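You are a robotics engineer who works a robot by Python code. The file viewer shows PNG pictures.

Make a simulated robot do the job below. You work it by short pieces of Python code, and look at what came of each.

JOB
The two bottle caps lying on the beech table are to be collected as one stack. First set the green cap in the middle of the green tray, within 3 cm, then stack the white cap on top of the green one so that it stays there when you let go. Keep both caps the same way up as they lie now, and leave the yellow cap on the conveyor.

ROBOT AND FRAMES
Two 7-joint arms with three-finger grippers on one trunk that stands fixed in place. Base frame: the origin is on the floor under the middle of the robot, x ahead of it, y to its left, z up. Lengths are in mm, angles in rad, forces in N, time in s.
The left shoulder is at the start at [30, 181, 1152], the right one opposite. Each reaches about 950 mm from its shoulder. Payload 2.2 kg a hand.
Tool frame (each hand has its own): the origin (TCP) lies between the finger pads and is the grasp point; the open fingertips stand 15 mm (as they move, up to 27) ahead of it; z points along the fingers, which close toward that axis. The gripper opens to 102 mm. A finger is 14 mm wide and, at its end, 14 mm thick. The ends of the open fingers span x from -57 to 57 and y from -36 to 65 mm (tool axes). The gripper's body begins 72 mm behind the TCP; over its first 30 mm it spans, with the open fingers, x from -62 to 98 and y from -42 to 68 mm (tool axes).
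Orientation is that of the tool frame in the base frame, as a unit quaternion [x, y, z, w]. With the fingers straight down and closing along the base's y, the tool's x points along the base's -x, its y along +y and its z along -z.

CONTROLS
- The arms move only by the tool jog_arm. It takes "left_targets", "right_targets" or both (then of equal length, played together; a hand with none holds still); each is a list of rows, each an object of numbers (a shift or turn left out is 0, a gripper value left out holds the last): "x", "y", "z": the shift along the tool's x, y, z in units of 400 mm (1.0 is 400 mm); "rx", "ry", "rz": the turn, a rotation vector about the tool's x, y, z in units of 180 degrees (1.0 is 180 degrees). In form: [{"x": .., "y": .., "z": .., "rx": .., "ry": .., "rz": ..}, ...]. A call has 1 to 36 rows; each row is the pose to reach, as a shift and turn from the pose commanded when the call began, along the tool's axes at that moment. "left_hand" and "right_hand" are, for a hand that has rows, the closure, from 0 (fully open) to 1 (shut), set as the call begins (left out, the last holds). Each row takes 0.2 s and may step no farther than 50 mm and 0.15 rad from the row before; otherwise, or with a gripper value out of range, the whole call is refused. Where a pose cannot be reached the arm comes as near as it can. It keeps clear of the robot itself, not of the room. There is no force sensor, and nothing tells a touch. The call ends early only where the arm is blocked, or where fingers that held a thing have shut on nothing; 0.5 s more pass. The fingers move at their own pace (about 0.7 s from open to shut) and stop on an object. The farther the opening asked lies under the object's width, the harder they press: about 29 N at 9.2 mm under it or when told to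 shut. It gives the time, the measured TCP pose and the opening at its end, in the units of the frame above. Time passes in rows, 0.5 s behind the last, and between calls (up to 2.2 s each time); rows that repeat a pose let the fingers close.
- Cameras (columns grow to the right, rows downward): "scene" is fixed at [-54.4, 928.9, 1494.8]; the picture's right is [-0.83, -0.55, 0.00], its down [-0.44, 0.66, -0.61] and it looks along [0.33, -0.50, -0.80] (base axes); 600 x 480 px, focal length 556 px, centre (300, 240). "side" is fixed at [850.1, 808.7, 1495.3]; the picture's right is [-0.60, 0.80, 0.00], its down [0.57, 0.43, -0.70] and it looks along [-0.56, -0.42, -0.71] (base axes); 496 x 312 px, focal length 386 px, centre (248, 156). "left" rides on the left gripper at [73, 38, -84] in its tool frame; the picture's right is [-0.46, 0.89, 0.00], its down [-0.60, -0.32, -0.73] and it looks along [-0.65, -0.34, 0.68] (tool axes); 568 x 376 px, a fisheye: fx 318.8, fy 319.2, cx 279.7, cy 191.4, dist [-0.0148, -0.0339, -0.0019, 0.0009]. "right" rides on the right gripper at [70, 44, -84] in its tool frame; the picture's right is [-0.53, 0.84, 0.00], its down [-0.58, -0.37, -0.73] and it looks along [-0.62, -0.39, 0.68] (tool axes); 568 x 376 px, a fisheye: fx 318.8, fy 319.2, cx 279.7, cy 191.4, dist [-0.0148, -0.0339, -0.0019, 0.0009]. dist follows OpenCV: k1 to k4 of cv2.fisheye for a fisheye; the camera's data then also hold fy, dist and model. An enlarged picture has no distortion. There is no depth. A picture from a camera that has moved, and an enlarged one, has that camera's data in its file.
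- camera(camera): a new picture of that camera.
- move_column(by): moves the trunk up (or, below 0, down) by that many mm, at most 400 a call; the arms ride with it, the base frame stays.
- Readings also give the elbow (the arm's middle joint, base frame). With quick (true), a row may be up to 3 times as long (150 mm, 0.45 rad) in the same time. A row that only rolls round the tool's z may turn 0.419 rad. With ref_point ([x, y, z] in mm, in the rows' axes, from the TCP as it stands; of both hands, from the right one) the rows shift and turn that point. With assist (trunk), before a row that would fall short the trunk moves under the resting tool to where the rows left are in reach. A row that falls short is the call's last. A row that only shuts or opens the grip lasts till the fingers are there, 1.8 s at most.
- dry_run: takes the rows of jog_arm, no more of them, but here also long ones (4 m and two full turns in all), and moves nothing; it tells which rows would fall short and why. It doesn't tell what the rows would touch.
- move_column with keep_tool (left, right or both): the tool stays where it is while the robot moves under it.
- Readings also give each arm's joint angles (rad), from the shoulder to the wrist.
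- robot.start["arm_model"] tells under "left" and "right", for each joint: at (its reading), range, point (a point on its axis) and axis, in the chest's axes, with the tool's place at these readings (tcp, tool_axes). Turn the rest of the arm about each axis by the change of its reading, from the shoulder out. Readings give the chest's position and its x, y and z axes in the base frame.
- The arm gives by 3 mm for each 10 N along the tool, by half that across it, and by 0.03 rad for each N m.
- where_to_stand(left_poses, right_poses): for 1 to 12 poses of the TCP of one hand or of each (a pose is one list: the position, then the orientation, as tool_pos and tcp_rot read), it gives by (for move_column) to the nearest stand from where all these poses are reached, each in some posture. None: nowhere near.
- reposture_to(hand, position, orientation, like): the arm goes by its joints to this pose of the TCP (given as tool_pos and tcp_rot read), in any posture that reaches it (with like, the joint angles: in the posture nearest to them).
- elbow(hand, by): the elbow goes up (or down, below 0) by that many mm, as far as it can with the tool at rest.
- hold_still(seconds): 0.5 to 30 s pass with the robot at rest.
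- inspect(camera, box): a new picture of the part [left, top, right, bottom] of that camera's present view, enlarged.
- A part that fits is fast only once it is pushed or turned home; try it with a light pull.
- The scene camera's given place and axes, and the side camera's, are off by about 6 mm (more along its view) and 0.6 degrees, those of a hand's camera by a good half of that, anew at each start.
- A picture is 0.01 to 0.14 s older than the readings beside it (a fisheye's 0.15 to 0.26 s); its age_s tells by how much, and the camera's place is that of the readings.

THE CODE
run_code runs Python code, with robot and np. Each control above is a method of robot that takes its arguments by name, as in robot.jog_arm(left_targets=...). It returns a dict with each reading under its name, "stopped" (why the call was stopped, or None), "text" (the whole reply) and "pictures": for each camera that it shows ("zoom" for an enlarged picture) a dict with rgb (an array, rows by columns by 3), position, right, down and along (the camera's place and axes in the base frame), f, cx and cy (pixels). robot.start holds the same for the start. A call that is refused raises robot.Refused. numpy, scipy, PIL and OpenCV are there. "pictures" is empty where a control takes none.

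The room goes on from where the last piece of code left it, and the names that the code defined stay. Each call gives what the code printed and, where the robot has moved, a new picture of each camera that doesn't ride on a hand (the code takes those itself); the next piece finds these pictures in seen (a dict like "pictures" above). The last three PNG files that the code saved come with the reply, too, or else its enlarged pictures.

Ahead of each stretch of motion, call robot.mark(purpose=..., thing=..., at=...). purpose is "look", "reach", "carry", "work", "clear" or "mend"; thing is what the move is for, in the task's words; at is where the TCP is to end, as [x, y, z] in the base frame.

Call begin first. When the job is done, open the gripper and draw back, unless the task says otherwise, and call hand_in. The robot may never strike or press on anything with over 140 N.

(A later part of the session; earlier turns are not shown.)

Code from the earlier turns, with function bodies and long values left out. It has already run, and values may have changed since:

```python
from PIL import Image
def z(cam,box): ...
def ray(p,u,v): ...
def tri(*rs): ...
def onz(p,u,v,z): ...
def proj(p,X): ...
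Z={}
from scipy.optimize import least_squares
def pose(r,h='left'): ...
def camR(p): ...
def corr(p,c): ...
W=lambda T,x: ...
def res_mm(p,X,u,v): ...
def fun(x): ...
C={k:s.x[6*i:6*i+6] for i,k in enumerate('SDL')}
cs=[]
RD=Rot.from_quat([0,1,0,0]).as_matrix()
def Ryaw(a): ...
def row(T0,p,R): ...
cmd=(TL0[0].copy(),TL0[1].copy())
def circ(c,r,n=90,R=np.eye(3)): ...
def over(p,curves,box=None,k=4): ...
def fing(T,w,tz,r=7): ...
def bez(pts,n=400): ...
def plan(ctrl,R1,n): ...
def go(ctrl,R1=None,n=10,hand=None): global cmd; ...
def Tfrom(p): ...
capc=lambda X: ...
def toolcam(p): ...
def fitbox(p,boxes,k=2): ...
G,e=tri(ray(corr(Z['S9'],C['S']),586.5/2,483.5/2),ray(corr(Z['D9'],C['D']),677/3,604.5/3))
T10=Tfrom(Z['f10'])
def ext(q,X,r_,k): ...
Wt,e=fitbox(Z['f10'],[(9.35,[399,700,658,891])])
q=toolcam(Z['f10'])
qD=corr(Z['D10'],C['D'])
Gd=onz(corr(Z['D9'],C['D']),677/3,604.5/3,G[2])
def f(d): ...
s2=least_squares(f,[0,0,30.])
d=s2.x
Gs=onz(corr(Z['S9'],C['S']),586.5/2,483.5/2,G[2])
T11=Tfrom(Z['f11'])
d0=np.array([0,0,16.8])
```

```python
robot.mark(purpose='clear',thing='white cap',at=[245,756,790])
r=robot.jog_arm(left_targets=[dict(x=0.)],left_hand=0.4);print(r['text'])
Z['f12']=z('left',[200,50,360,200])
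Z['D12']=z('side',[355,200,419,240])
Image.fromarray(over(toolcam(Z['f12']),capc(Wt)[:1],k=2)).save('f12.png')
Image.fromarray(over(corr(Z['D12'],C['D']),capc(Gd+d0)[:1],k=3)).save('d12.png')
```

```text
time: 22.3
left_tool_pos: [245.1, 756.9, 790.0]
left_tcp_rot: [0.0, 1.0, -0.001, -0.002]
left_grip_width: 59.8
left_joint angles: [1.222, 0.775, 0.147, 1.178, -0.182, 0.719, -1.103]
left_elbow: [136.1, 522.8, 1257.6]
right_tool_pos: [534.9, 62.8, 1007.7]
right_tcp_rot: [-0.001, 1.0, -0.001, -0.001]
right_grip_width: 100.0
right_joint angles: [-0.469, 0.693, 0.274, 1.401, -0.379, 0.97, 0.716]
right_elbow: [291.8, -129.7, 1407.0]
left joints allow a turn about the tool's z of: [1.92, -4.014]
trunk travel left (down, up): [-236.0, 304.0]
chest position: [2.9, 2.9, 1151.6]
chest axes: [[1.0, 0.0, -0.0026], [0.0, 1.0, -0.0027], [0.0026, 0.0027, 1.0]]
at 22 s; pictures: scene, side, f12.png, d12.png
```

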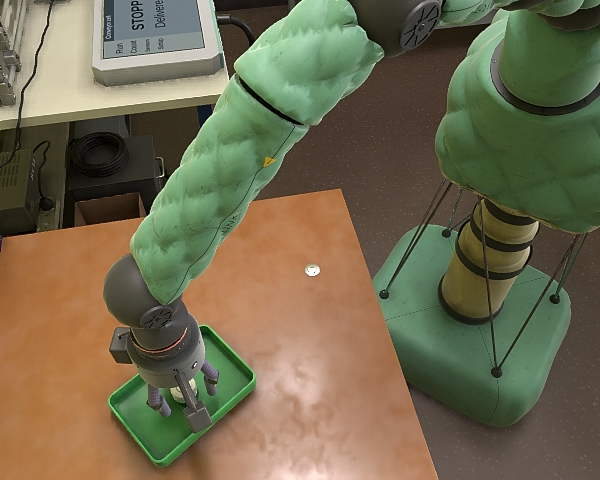

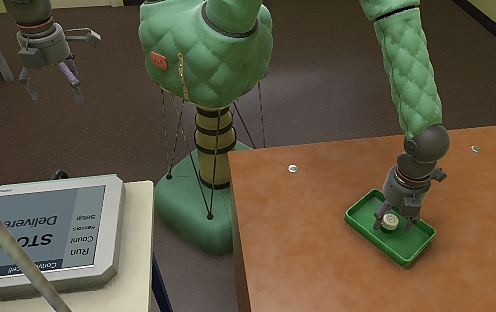

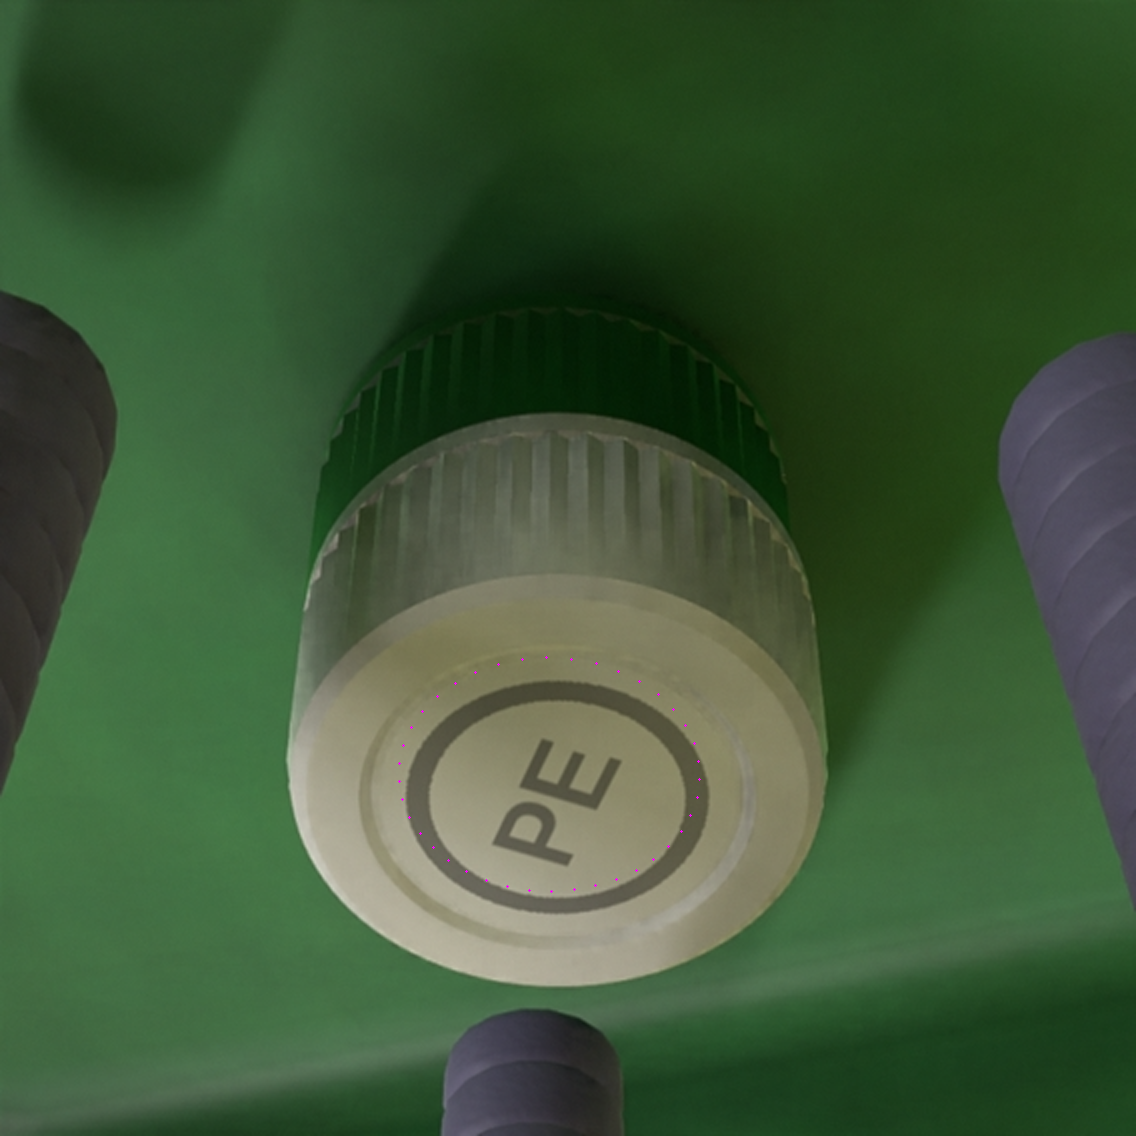

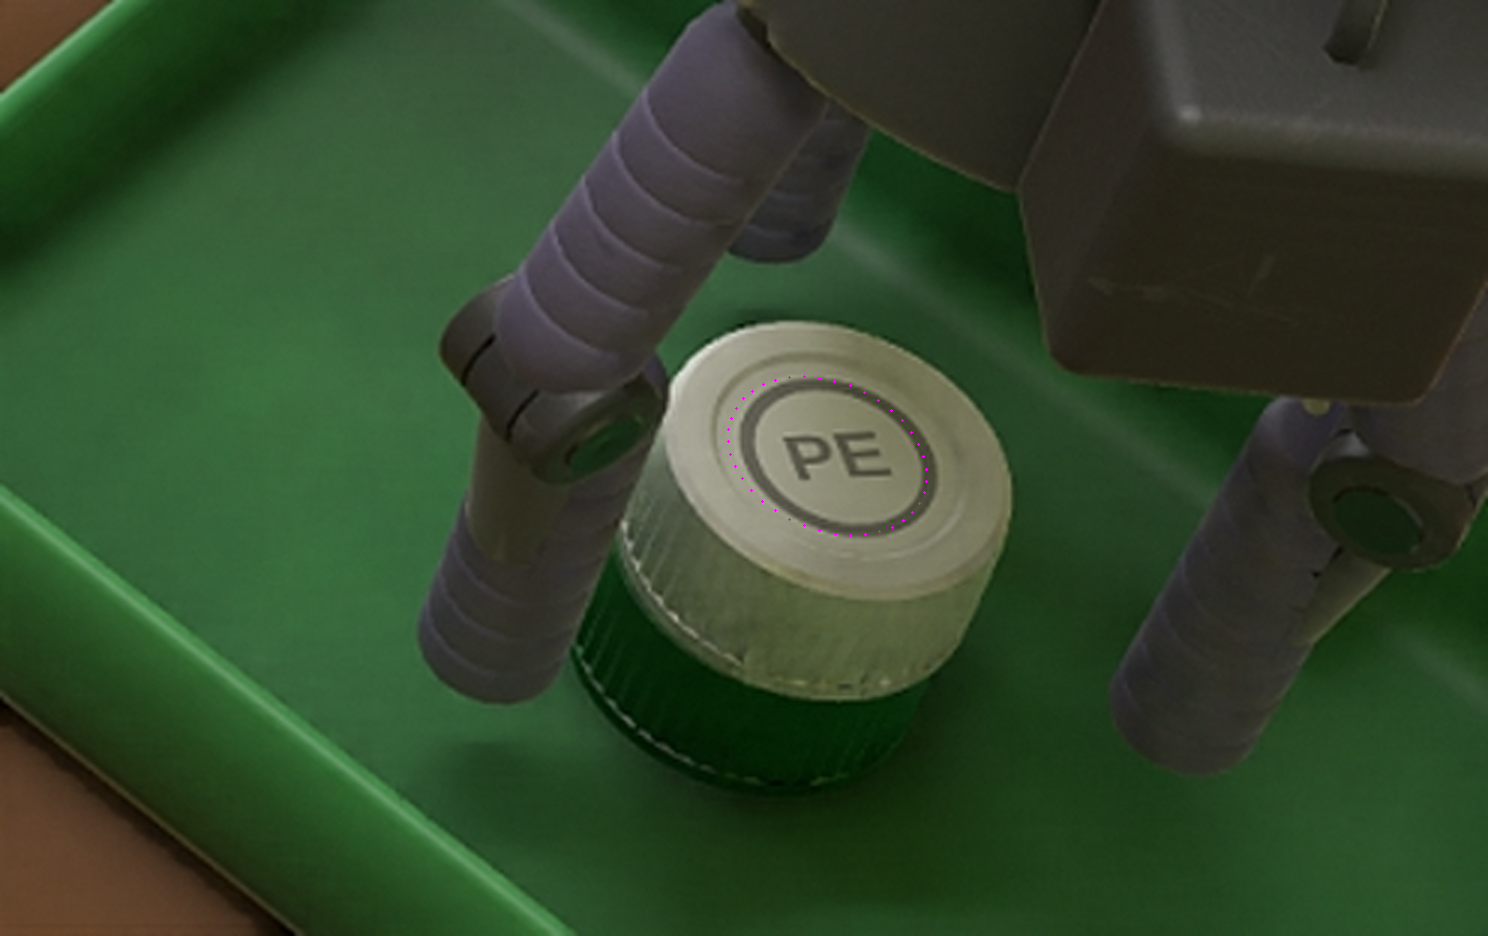

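```python
robot.mark(purpose='clear',thing='stack of caps',at=[220,690,950])
r=go([cmd[0]+[0,0,110],[220,690,948]],n=8,hand=0.0)
Z['S13']=z('scene',[90,315,290,475]);Z['D13']=z('side',[320,180,460,270])
mid=np.mean(cs,0);print('green from middle',G[:2]-mid[:2])
Image.fromarray(over(corr(Z['S13'],C['S']),[np.array(cs),circ([mid[0],mid[1],742],30,40)],k=2)).save('s13.png')
Image.fromarray(over(corr(Z['D13'],C['D']),[np.array(cs),circ([mid[0],mid[1],742],30,40)],k=2)).save('d13.png')
```

```text
time: 24.4
left_tool_pos: [218.0, 688.0, 951.5]
left_tcp_rot: [0.0, 1.0, -0.001, -0.002]
left_grip_width: 99.7
left_joint angles: [1.189, 0.3, 0.182, 1.566, -0.187, 0.777, -1.075]
left_elbow: [95.2, 446.9, 1404.7]
right_tool_pos: [535.0, 63.0, 1007.7]
right_tcp_rot: [-0.001, 1.0, -0.001, -0.001]
right_grip_width: 100.0
right_joint angles: [-0.471, 0.695, 0.274, 1.398, -0.379, 0.972, 0.716]
right_elbow: [293.8, -131.0, 1403.5]
left joints allow a turn about the tool's z of: [1.92, -4.014]
trunk travel left (down, up): [-236.0, 304.0]
chest position: [2.7, 2.6, 1151.5]
chest axes: [[1.0, 0.0, -0.0025], [0.0, 1.0, -0.0024], [0.0025, 0.0024, 1.0]]
green from middle [-0.715 -1.508]
at 24 s; pictures: scene, side, s13.png, d13.png
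```

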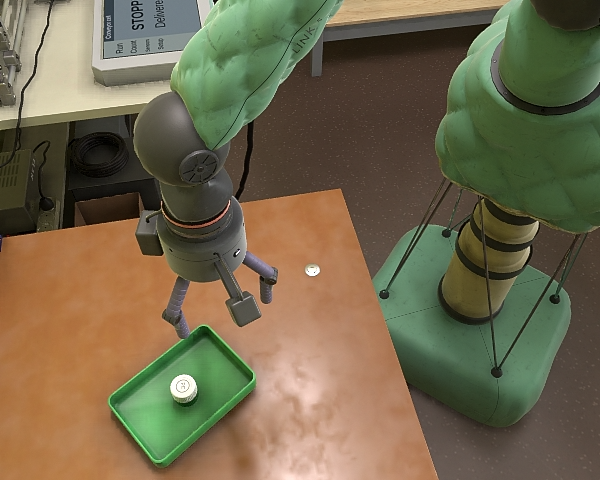

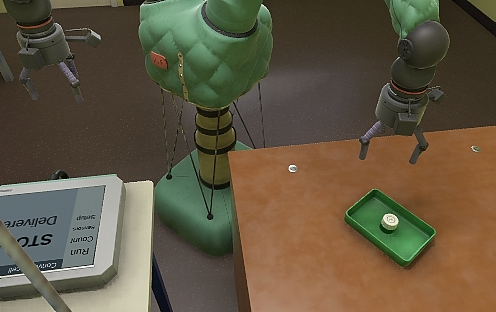

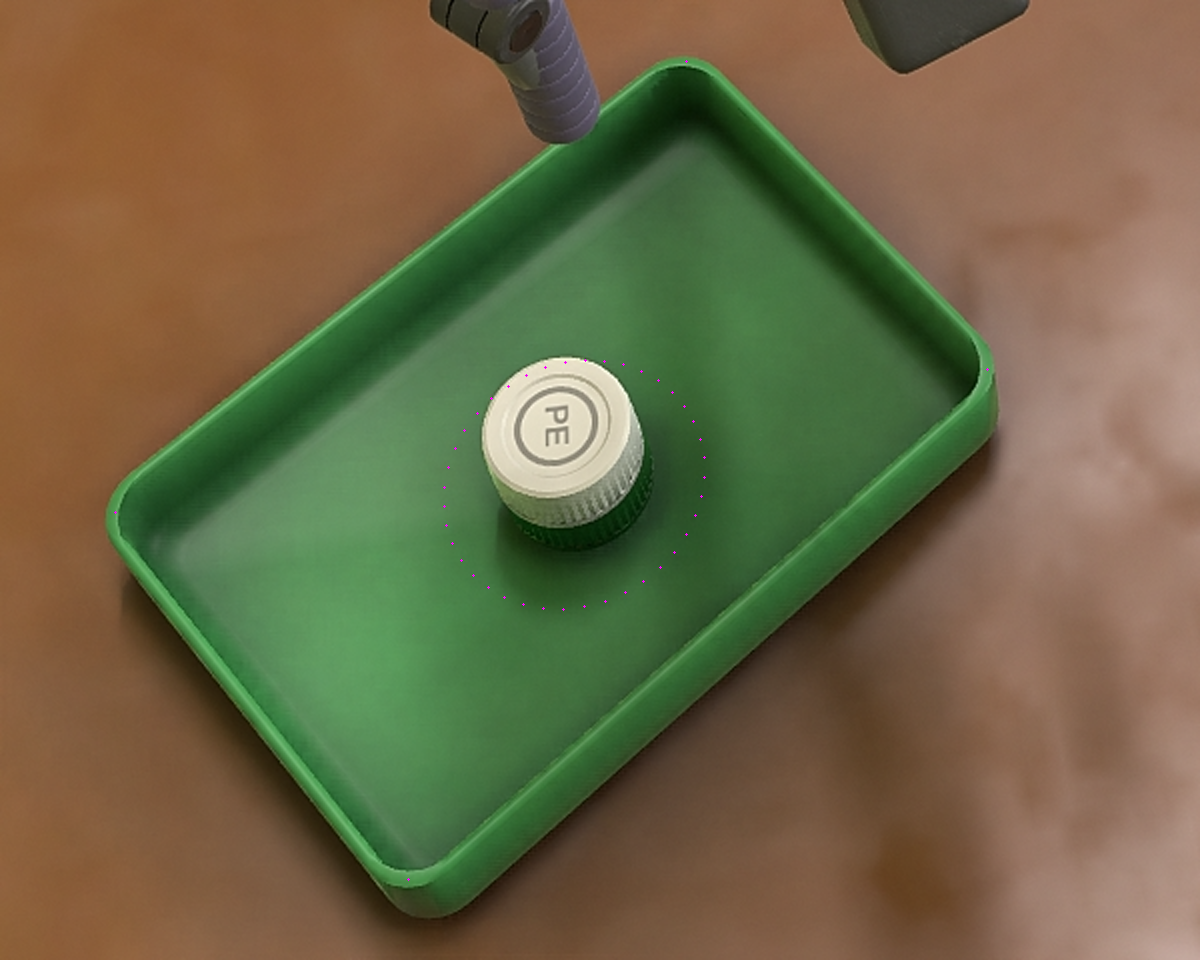

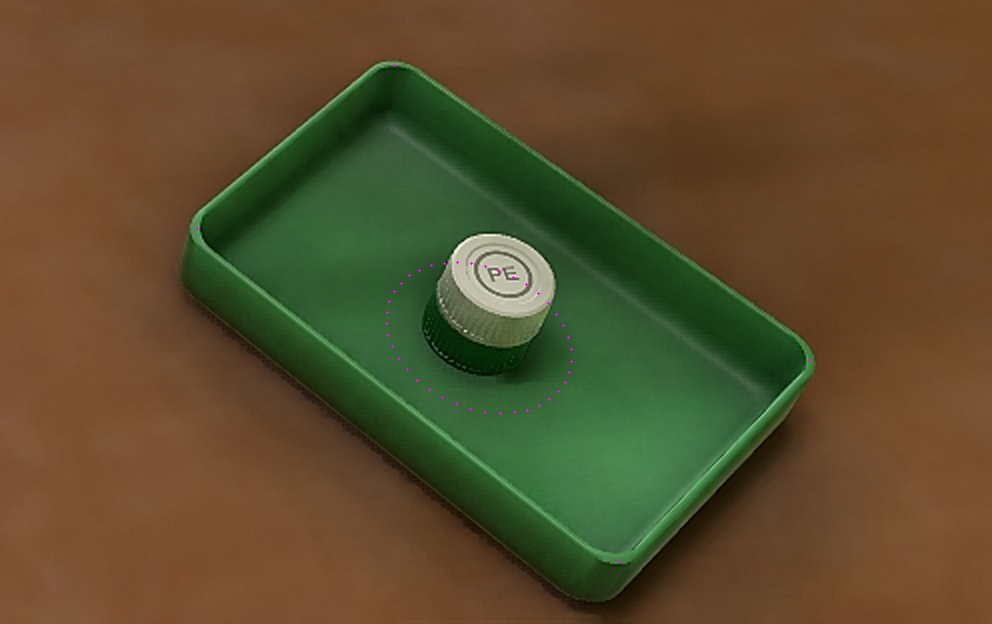

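Request:
hand_in()

```text
Handed in.
```

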